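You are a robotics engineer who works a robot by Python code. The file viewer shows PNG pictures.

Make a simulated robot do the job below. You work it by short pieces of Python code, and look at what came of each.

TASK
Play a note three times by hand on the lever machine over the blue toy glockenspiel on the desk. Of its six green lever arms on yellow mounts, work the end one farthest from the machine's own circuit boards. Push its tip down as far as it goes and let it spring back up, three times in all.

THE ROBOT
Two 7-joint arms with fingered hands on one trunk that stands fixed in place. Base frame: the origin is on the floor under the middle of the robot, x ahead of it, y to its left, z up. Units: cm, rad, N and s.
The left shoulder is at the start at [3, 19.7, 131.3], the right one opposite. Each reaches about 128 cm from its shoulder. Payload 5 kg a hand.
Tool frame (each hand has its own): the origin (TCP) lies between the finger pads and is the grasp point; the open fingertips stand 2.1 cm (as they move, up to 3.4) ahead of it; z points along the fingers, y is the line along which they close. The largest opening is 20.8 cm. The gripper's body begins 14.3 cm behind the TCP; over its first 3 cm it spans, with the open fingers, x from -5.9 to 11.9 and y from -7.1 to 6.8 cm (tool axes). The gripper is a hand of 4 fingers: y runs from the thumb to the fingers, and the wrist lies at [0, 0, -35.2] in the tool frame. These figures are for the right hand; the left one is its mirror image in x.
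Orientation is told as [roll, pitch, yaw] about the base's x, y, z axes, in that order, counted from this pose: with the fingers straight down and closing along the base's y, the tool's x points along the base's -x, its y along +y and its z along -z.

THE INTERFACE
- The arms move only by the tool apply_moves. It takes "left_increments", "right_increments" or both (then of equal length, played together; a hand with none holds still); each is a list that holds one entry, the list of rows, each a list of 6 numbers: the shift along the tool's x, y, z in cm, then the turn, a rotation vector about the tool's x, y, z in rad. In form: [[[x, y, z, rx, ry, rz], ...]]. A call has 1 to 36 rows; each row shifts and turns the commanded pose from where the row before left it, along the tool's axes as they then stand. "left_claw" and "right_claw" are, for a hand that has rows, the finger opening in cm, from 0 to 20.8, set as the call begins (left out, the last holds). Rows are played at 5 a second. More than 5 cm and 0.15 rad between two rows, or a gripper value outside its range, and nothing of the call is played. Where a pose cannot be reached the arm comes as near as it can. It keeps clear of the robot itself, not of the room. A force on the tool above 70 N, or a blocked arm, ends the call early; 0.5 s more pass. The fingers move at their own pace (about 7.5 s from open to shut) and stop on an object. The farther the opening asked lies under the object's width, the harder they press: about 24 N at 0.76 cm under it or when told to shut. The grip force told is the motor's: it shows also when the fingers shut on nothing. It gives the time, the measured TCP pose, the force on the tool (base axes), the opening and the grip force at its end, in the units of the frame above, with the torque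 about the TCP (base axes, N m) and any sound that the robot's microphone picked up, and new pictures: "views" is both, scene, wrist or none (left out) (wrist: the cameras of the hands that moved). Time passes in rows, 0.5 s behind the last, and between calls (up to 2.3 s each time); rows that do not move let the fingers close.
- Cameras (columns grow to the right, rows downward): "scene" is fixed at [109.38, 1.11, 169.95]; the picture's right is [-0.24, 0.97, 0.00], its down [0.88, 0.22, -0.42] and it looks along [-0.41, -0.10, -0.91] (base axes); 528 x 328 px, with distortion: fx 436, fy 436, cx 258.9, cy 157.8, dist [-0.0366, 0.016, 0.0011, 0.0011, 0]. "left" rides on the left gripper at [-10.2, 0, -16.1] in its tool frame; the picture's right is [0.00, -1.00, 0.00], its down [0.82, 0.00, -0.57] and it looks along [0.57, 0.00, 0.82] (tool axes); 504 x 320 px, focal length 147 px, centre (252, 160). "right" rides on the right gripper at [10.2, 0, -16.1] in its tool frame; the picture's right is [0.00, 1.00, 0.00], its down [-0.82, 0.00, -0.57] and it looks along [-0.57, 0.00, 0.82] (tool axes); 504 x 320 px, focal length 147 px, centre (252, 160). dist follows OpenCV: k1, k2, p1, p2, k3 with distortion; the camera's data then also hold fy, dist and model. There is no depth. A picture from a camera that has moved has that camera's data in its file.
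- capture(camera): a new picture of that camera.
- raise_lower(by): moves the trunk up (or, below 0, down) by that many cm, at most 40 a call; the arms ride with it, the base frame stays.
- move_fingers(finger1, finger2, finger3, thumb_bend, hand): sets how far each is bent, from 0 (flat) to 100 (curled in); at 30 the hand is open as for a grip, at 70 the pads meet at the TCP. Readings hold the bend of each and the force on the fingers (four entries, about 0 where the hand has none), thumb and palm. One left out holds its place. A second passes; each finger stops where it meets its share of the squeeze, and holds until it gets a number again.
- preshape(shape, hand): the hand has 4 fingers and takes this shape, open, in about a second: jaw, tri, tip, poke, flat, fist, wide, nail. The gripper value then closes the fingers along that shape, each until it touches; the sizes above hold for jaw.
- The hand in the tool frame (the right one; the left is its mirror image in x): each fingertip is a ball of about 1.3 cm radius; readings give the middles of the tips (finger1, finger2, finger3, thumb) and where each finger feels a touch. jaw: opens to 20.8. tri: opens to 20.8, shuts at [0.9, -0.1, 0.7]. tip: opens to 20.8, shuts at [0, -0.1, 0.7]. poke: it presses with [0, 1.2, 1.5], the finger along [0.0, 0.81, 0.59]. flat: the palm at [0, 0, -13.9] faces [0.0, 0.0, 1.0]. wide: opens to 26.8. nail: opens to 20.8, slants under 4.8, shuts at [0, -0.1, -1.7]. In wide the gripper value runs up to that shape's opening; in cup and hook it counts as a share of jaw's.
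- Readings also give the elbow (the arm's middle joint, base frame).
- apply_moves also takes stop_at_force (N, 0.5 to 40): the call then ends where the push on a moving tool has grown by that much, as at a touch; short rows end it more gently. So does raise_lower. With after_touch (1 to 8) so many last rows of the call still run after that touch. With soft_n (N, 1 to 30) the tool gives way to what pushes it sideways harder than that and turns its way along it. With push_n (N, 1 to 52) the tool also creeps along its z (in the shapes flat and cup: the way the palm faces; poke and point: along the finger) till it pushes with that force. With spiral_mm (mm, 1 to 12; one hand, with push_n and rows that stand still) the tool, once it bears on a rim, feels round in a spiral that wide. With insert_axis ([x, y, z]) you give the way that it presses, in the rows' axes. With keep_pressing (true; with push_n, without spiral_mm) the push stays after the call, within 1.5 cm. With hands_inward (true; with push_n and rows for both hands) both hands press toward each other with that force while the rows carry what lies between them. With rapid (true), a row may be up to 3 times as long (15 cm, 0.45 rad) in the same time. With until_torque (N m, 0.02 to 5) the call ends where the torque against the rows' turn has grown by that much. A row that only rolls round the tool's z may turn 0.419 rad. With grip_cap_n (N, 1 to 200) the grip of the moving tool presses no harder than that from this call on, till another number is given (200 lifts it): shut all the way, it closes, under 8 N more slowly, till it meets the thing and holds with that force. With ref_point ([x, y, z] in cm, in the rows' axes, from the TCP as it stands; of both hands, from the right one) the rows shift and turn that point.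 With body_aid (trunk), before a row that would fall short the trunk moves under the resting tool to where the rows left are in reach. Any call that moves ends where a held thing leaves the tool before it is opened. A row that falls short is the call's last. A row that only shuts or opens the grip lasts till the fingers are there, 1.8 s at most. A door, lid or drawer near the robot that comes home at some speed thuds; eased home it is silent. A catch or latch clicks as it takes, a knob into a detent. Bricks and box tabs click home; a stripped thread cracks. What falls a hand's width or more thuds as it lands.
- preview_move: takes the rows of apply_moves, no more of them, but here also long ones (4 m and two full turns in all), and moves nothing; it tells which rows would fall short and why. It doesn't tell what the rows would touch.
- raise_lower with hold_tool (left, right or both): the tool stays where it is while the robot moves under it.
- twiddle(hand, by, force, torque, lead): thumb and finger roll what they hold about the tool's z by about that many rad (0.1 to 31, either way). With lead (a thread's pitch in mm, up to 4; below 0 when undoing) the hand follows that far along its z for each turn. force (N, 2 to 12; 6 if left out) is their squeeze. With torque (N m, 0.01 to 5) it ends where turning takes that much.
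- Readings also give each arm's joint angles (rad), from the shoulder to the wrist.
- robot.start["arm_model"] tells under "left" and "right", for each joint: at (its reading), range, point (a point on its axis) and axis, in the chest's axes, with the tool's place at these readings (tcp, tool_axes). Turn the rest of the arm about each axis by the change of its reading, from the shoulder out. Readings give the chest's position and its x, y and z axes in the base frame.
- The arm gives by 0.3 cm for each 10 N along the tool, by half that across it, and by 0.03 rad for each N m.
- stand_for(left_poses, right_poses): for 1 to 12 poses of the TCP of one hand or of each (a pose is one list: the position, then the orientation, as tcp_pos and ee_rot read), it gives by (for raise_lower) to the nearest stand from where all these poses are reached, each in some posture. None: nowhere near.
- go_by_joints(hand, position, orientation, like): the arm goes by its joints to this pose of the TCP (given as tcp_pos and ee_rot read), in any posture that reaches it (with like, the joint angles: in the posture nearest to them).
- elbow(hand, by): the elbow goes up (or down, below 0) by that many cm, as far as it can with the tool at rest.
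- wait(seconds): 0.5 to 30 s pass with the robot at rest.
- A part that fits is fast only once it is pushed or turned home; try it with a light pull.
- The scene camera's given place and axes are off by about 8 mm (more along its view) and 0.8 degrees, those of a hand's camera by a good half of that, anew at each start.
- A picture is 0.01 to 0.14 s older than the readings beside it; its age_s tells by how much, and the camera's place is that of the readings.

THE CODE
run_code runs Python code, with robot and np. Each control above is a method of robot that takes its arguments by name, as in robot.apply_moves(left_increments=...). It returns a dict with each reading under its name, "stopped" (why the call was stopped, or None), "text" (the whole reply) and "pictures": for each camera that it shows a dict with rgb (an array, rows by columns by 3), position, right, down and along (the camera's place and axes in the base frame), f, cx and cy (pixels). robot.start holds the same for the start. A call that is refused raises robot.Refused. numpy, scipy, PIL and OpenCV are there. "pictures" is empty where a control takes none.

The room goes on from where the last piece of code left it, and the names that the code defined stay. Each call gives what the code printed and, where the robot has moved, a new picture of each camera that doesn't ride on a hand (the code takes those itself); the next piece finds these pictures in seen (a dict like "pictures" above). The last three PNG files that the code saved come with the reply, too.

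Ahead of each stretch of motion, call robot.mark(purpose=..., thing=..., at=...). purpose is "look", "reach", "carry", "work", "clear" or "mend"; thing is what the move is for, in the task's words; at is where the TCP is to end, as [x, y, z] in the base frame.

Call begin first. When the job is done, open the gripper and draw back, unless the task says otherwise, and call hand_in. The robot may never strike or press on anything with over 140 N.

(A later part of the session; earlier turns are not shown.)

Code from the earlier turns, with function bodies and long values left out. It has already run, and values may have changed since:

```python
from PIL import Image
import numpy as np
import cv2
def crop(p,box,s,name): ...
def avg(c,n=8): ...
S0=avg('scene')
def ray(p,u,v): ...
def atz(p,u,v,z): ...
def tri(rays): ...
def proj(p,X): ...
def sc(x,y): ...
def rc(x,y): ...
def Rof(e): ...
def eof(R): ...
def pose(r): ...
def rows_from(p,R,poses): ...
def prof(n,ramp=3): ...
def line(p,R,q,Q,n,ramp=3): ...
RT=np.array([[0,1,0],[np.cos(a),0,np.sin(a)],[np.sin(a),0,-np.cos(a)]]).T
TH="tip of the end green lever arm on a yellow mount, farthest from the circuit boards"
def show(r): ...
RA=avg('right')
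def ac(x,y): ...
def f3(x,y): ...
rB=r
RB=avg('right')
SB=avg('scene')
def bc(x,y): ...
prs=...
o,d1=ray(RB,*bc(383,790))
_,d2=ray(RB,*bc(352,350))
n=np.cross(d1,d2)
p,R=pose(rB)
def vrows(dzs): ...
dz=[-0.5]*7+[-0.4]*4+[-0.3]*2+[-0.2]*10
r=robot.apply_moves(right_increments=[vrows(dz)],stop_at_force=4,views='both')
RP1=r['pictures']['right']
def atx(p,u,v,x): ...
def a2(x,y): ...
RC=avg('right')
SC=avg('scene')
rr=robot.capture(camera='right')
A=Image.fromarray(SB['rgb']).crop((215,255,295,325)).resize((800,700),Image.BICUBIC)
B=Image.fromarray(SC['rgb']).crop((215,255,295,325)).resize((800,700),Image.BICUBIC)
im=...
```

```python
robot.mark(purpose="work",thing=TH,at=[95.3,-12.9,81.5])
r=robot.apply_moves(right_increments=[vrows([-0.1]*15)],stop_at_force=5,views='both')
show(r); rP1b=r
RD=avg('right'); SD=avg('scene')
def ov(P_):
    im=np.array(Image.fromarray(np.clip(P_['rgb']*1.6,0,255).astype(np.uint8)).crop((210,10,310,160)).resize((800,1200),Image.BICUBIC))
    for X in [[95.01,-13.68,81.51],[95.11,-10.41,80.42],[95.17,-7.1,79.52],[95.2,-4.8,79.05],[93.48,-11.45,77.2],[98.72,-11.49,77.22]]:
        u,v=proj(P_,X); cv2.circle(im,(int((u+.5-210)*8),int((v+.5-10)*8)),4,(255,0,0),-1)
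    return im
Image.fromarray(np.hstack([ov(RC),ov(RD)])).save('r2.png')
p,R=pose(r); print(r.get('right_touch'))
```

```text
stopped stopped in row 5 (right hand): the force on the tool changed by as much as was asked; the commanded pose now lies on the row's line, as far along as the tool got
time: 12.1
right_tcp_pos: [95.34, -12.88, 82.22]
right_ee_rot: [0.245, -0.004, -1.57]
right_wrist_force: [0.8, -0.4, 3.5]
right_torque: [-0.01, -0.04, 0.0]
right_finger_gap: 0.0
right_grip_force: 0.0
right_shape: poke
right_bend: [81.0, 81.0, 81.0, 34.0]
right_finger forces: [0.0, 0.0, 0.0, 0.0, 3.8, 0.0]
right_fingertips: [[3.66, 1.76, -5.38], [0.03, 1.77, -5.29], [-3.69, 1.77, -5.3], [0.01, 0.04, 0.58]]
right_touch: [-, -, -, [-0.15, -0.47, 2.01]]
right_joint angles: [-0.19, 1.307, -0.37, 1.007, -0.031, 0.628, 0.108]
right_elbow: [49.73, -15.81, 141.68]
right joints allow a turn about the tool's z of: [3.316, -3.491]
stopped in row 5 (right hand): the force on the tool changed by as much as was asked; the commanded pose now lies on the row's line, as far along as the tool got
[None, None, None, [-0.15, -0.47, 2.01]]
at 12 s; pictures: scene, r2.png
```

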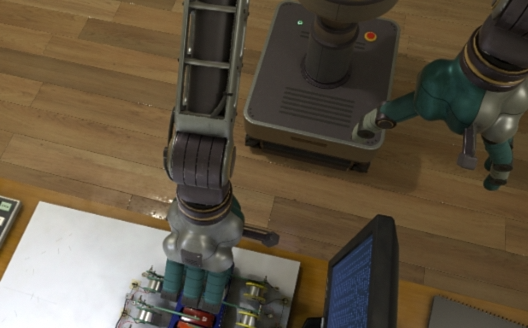

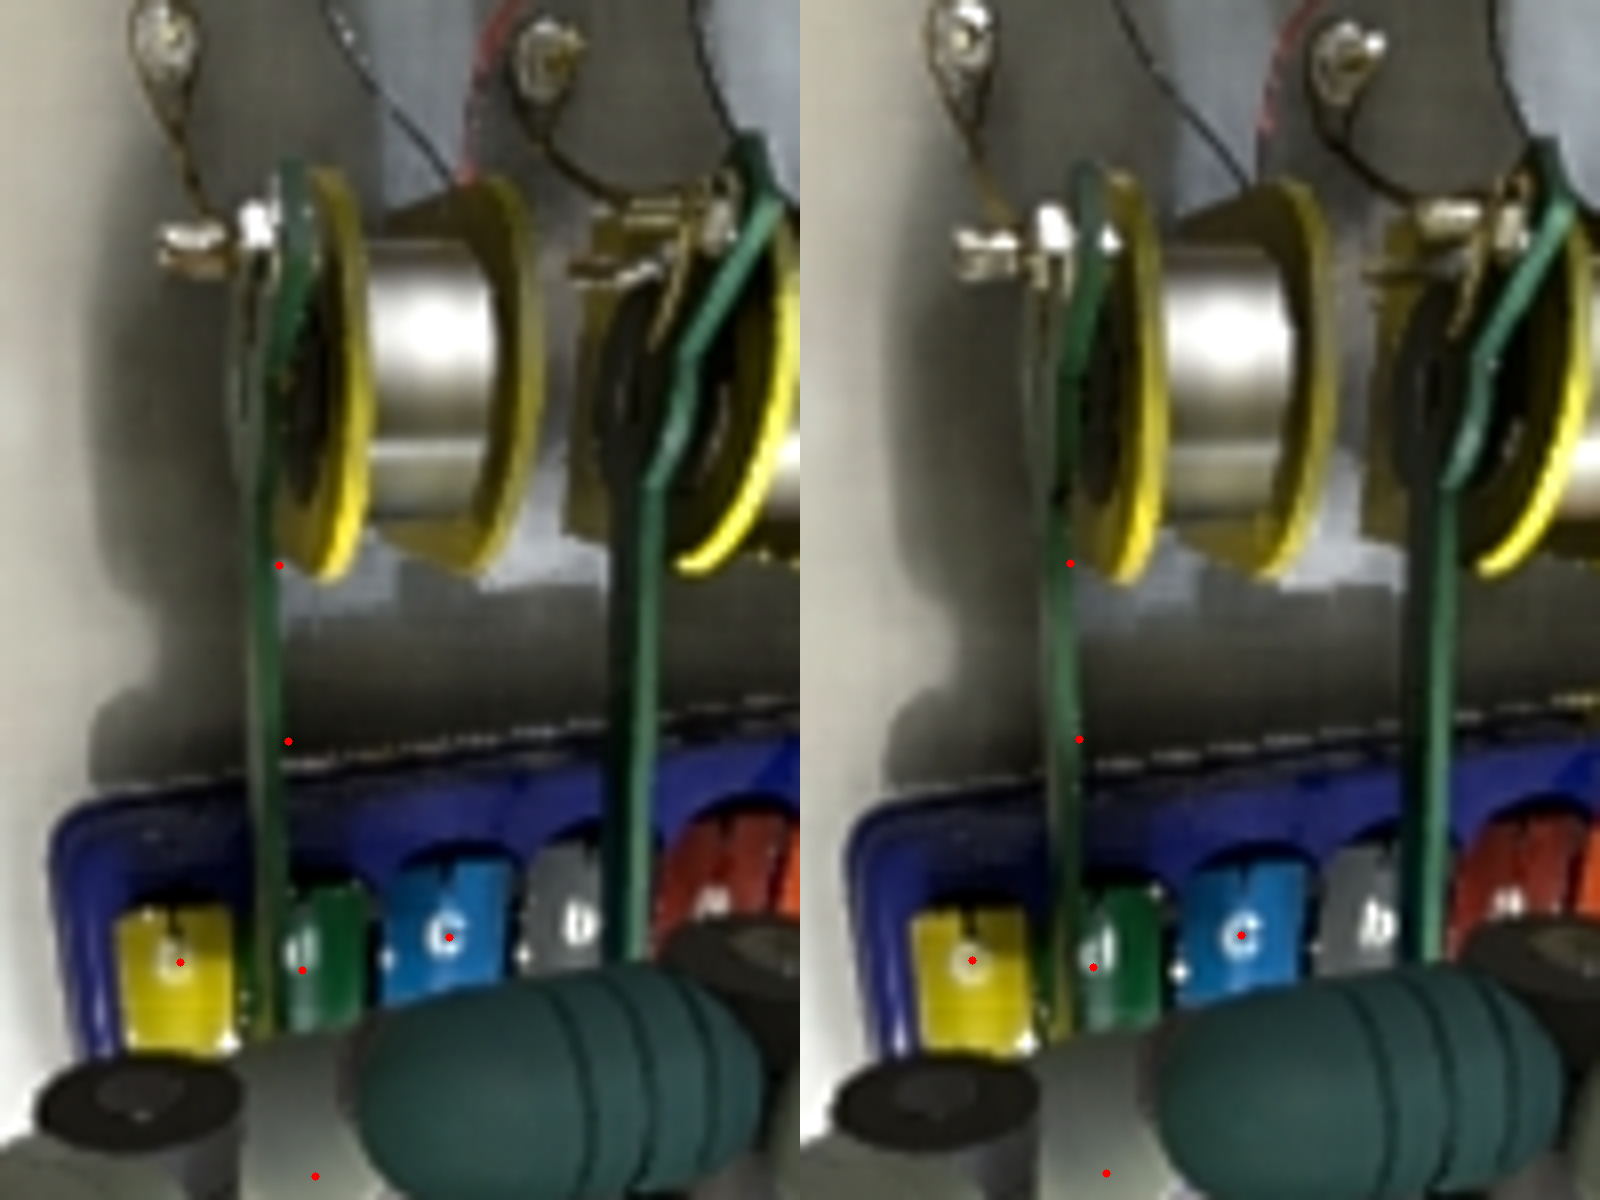

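```python
robot.mark(purpose="work",thing=TH,at=[95.3,-12.9,84.5])
r=robot.apply_moves(right_increments=[vrows([-(-0.7),1.0,0.7])])
show(r); rU1=r
RE=avg('right'); SE=avg('scene')
Image.fromarray(np.hstack([ov(RD),ov(RE)])).save('r2.png')
def scmp(*L):
    Image.fromarray(np.hstack([Image.fromarray(s['rgb']).crop((215,255,285,325)).resize((560,560),Image.BICUBIC) for s in L])).save('s.png')
scmp(SB,SD,SE)
```

```text
stopped None
time: 13.1
right_tcp_pos: [95.27, -12.98, 84.54]
right_ee_rot: [0.245, -0.004, -1.57]
right_wrist_force: [0.0, 0.1, 0.5]
right_torque: [0.02, 0.04, 0.0]
right_finger_gap: 0.0
right_grip_force: 0.1
right_shape: poke
right_bend: [81.0, 81.0, 81.0, 34.0]
right_finger forces: [0.1, 0.0, 0.0, 0.0, 0.1, 0.0]
right_fingertips: [[3.66, 1.76, -5.38], [0.03, 1.77, -5.29], [-3.69, 1.77, -5.3], [0.01, 0.04, 0.58]]
right_joint angles: [-0.202, 1.271, -0.37, 1.031, -0.033, 0.641, 0.106]
right_elbow: [49.27, -15.81, 143.79]
right joints allow a turn about the tool's z of: [3.316, -3.491]
at 13 s; pictures: scene, r2.png, s.png
```

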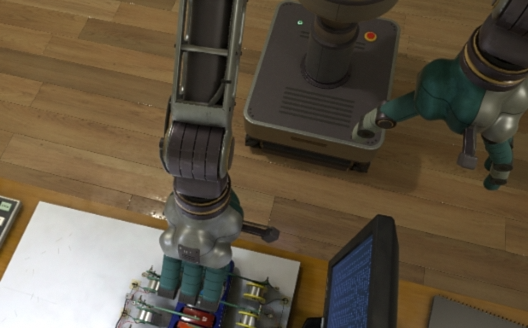

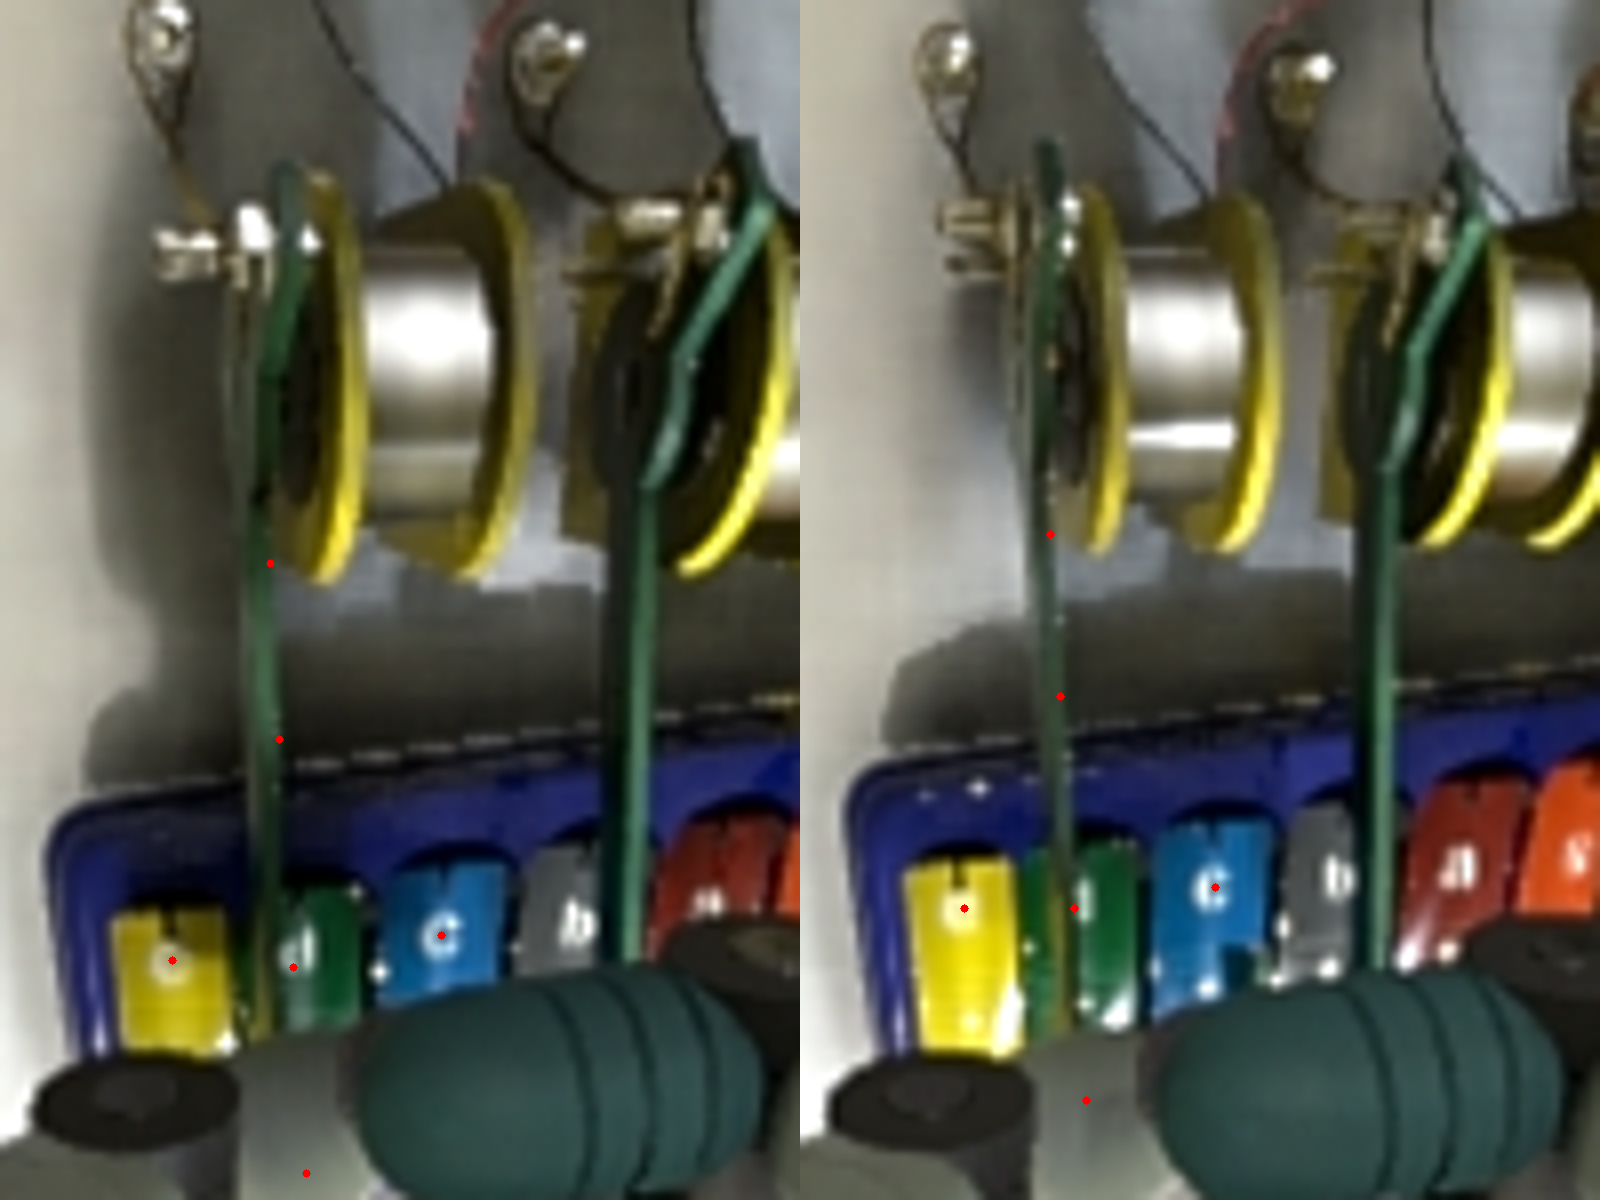

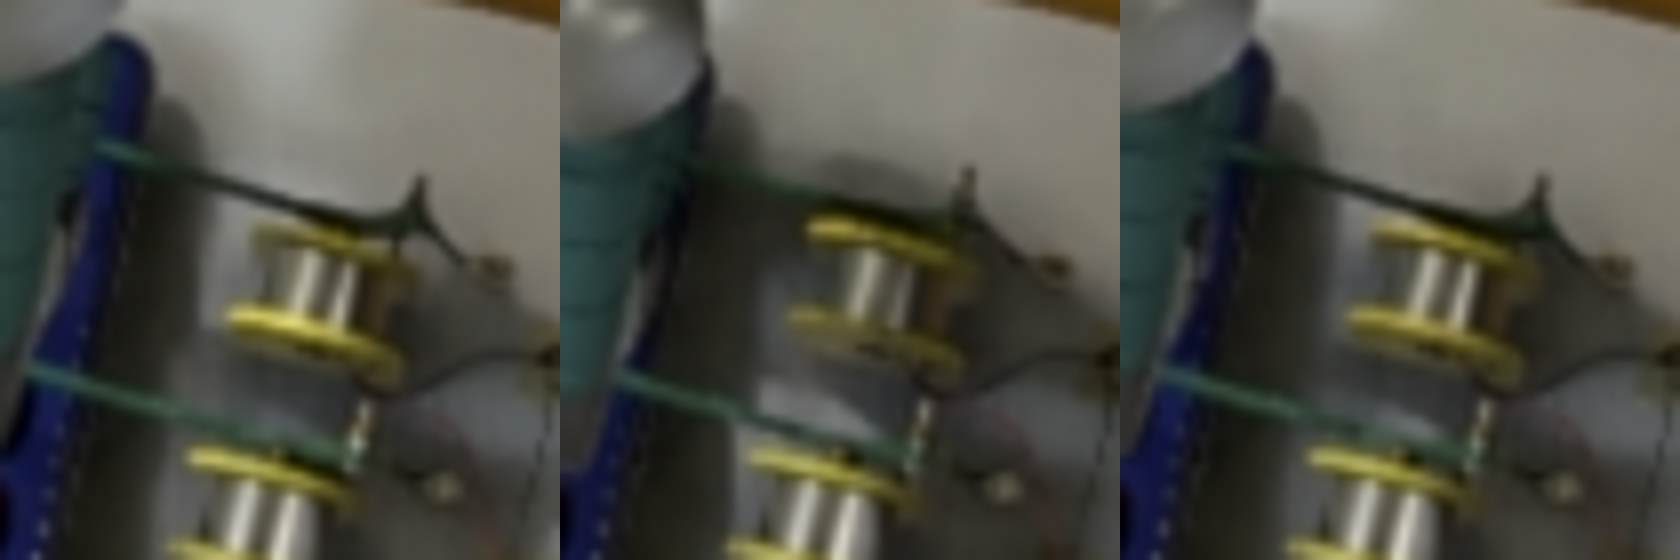

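```python
robot.mark(purpose="work",thing=TH,at=[95.3,-12.9,84.6])
down=[-0.5]*3+[-0.4,-0.3]+[-0.2]*6
r=robot.apply_moves(right_increments=[vrows(down+[0.7,1.0,0.8])],stop_at_force=5,after_touch=3)
show(r); rU2=r
RF=avg('right'); SF=avg('scene')
Image.fromarray(np.hstack([ov(RE),ov(RF)])).save('r2.png'); scmp(SB,SD,SF)
```

```text
stopped None
time: 17.0
right_tcp_pos: [95.28, -12.85, 84.58]
right_ee_rot: [0.245, -0.004, -1.57]
right_wrist_force: [0.6, 0.7, 0.6]
right_torque: [0.01, -0.03, -0.02]
right_finger_gap: 0.0
right_grip_force: 0.1
right_shape: poke
right_bend: [81.0, 81.0, 81.0, 34.0]
right_finger forces: [0.1, 0.1, 0.0, 0.1, 0.1, 0.1]
right_fingertips: [[3.66, 1.76, -5.38], [0.03, 1.77, -5.29], [-3.69, 1.77, -5.3], [0.01, 0.04, 0.58]]
right_joint angles: [-0.202, 1.271, -0.368, 1.033, -0.037, 0.642, 0.11]
right_elbow: [49.27, -15.81, 143.79]
right joints allow a turn about the tool's z of: [3.316, -3.491]
a touch in row 9; it went on from row 12
heard: thud
at 17 s; pictures: scene, r2.png, s.png
```

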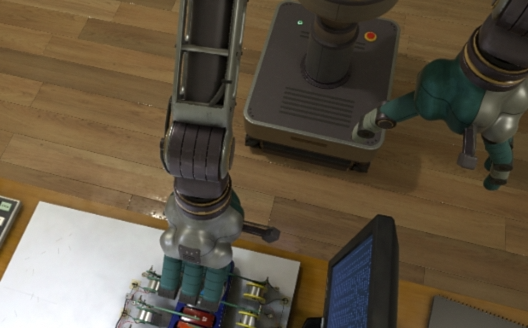

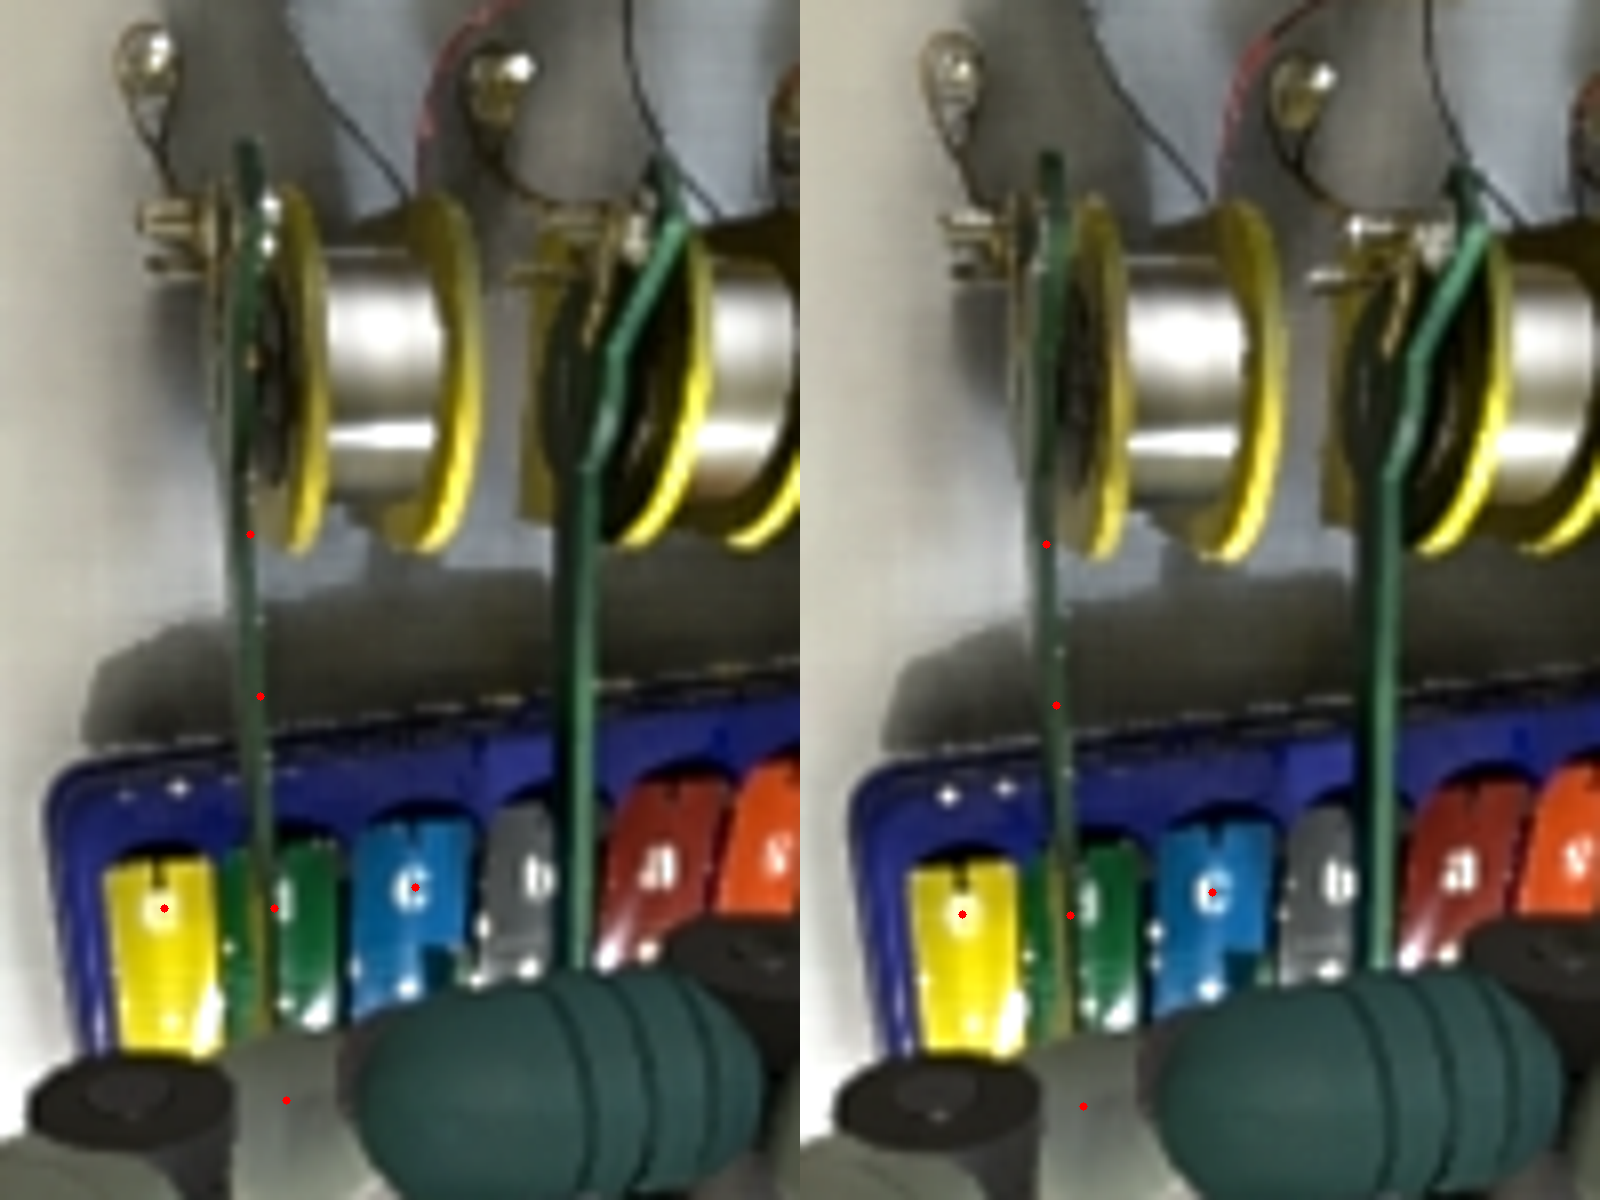

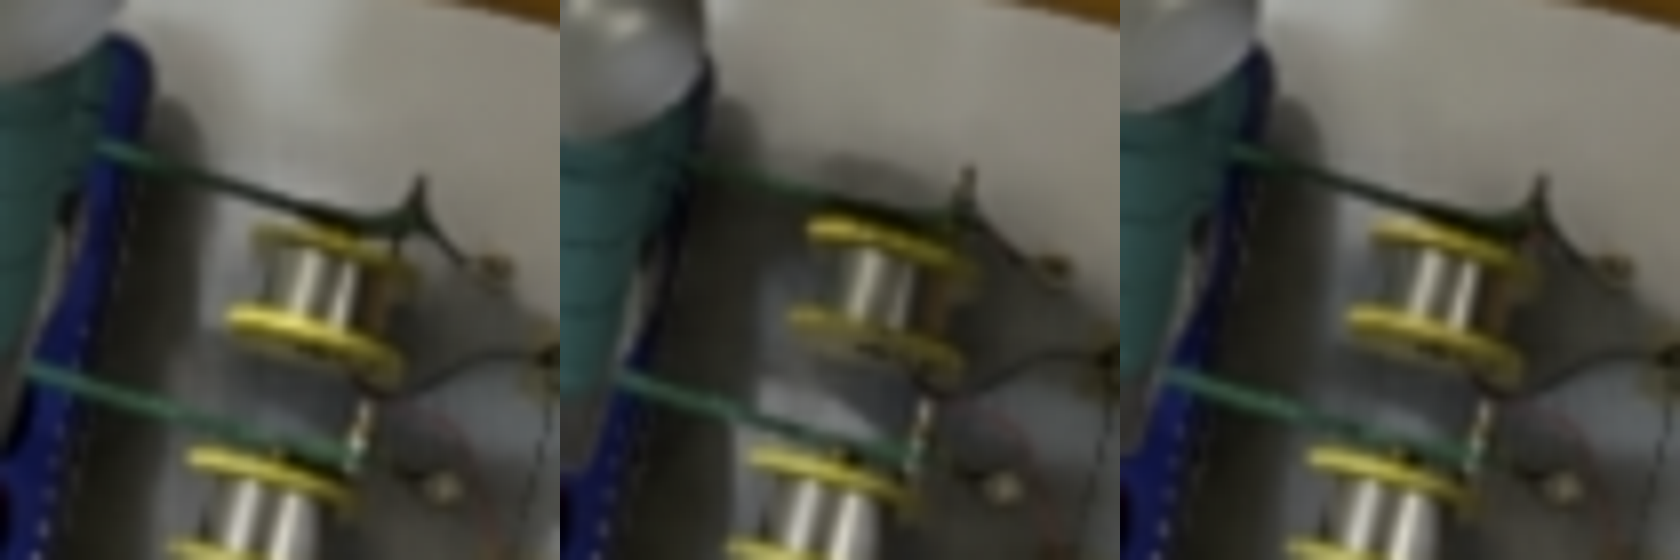

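```python
robot.mark(purpose="work",thing=TH,at=[95.3,-12.9,84.6])
r=robot.apply_moves(right_increments=[vrows(down+[0.7,1.0,0.8])],stop_at_force=5,after_touch=3)
show(r); rU3=r
if 'a touch in row' in r['text'] and abs(r['right_tcp_pos'][2]-84.58)<0.3:
    p=np.array(r['right_tcp_pos']); q=np.array([85.,-17,98])
    robot.mark(purpose="clear",thing=TH,at=[float(x) for x in q])
    S_=prof(8,2); c=p+[0,0,7]
    path=[((1-s)**2*p+2*s*(1-s)*c+s*s*q,RT) for s in S_]
    r=robot.apply_moves(right_increments=[rows_from(p,RT,path)])
    show(r)
RG=avg('right'); SG=avg('scene')
crop(RG,(0,0,504,320),3,'r.png')
Image.fromarray(np.vstack([Image.fromarray(s['rgb']).crop((110,238,310,328)).resize((1200,540),Image.BICUBIC) for s in (S0,SG)])).save('s.png')
```

```text
stopped None
time: 20.7
right_tcp_pos: [95.31, -12.87, 84.54]
right_ee_rot: [0.245, -0.004, -1.57]
right_wrist_force: [0.1, 0.2, 0.4]
right_torque: [0.03, 0.02, -0.01]
right_finger_gap: 0.0
right_grip_force: 0.1
right_shape: poke
right_bend: [81.0, 81.0, 81.0, 34.0]
right_finger forces: [0.0, 0.0, 0.1, 0.1, 0.0, 0.1]
right_fingertips: [[3.66, 1.76, -5.38], [0.03, 1.77, -5.29], [-3.69, 1.77, -5.3], [0.01, 0.04, 0.58]]
right_joint angles: [-0.202, 1.271, -0.367, 1.031, -0.038, 0.642, 0.11]
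right_elbow: [49.27, -15.81, 143.79]
right joints allow a turn about the tool's z of: [3.316, -3.491]
a touch in row 10; it went on from row 12
heard: thud
stopped None
time: 23.0
right_tcp_pos: [84.86, -16.8, 97.83]
right_ee_rot: [0.246, -0.002, -1.57]
right_wrist_force: [-0.3, 1.0, 0.3]
right_torque: [0.02, 0.03, 0.0]
right_finger_gap: 0.0
right_grip_force: 0.1
right_shape: poke
right_bend: [81.0, 81.0, 81.0, 34.0]
right_finger forces: [0.0, 0.0, 0.0, 0.0, 0.1, 0.0]
right_fingertips: [[3.66, 1.76, -5.38], [0.03, 1.77, -5.29], [-3.69, 1.77, -5.3], [0.01, 0.04, 0.58]]
right_joint angles: [-0.312, 0.89, -0.414, 1.515, -0.084, 0.546, 0.101]
right_elbow: [41.46, -18.98, 160.28]
right joints allow a turn about the tool's z of: [3.665, -3.665]
at 23 s; pictures: scene, r.png, s.png
```

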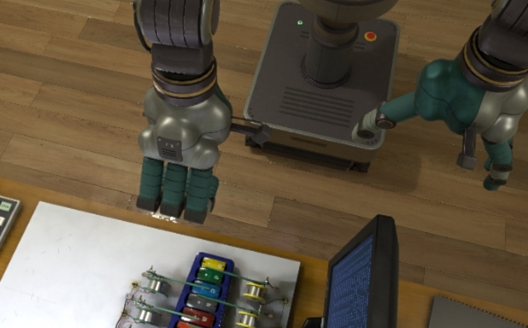

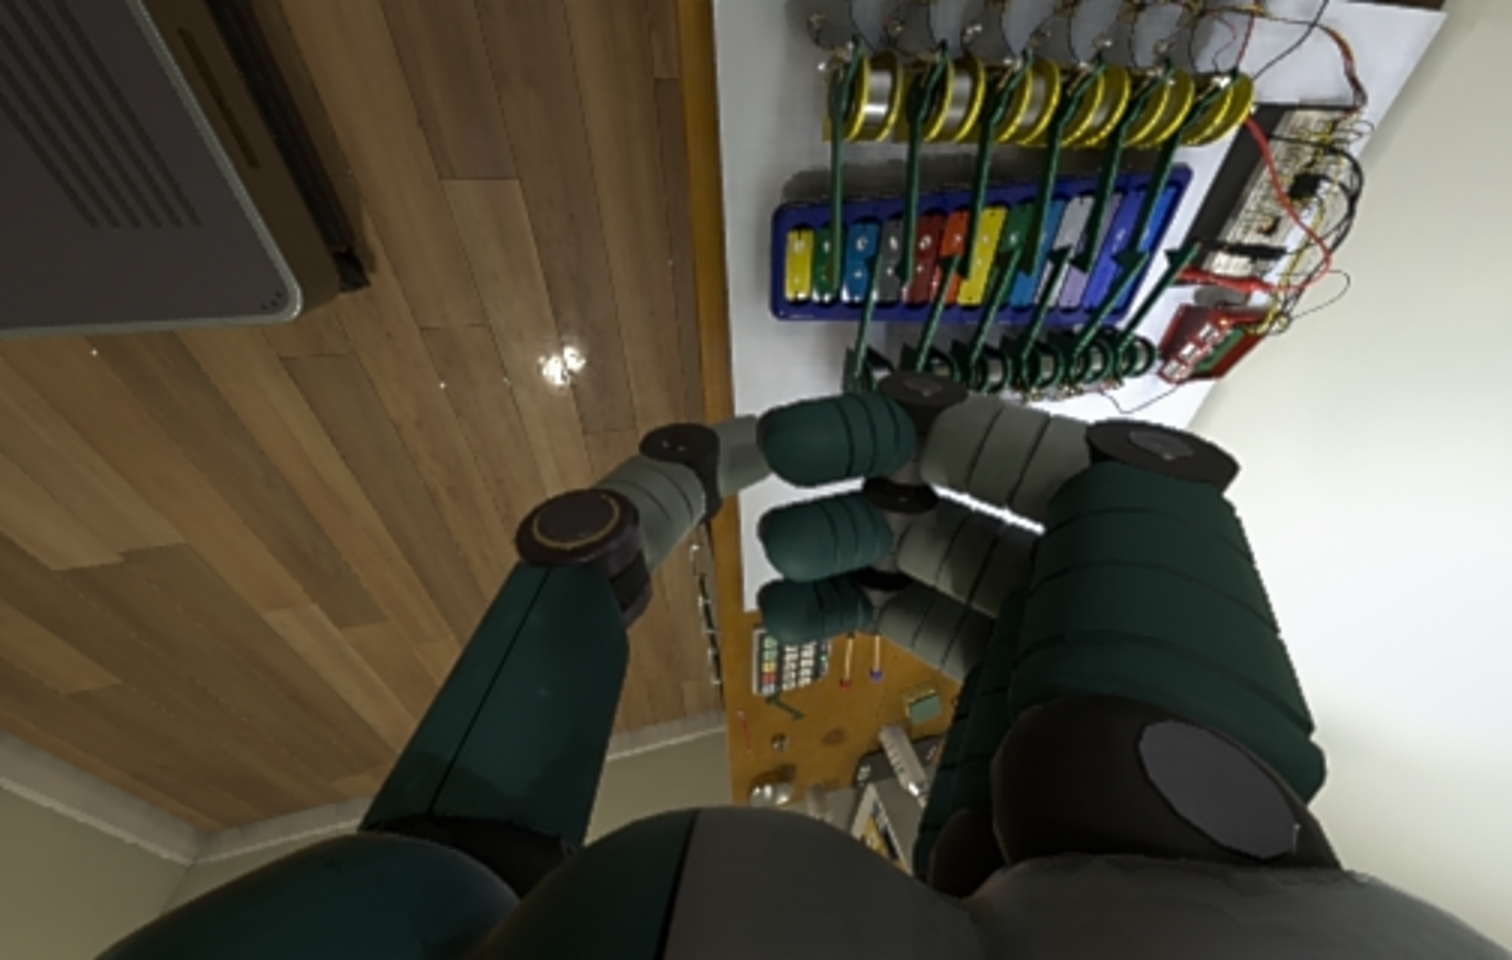

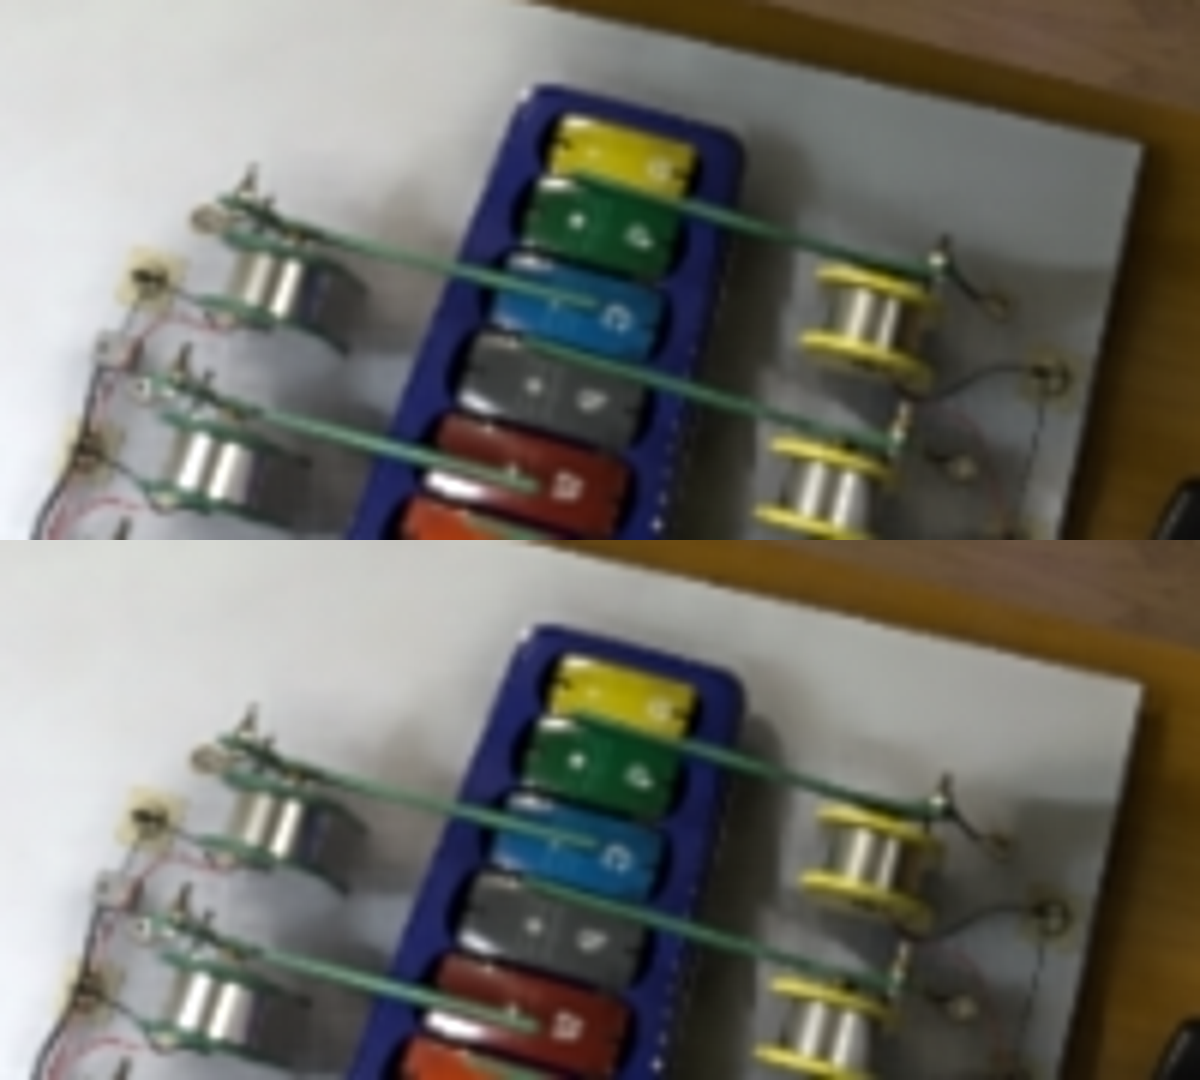

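```python
robot.mark(purpose="clear",thing=TH,at=[85.,-17.,98.])
r=robot.preshape(shape='jaw',hand='right'); show(r)
```

```text
stopped None
time: 23.9
right_tcp_pos: [84.84, -16.78, 97.85]
right_ee_rot: [0.246, -0.002, -1.57]
right_wrist_force: [-0.6, 0.3, 1.1]
right_torque: [0.03, -0.01, 0.01]
right_finger_gap: 20.41
right_grip_force: 0.1
right_shape: jaw
right_bend: [33.0, 33.0, 33.0, 31.0]
right_finger forces: [0.1, 0.0, 0.1, 0.1, 0.0, 0.1]
right_fingertips: [[3.67, 10.86, 1.01], [0.06, 10.94, 1.0], [-3.73, 10.81, 1.01], [0.01, -11.22, 0.95]]
right_joint angles: [-0.312, 0.888, -0.415, 1.515, -0.084, 0.546, 0.103]
right_elbow: [41.13, -19.04, 160.51]
at 24 s; pictures: scene
```

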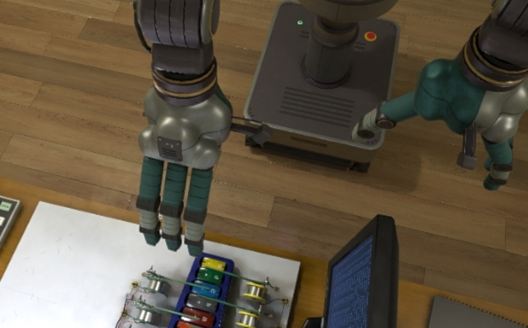

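Request:
hand_in()

```text
Handed in.
```

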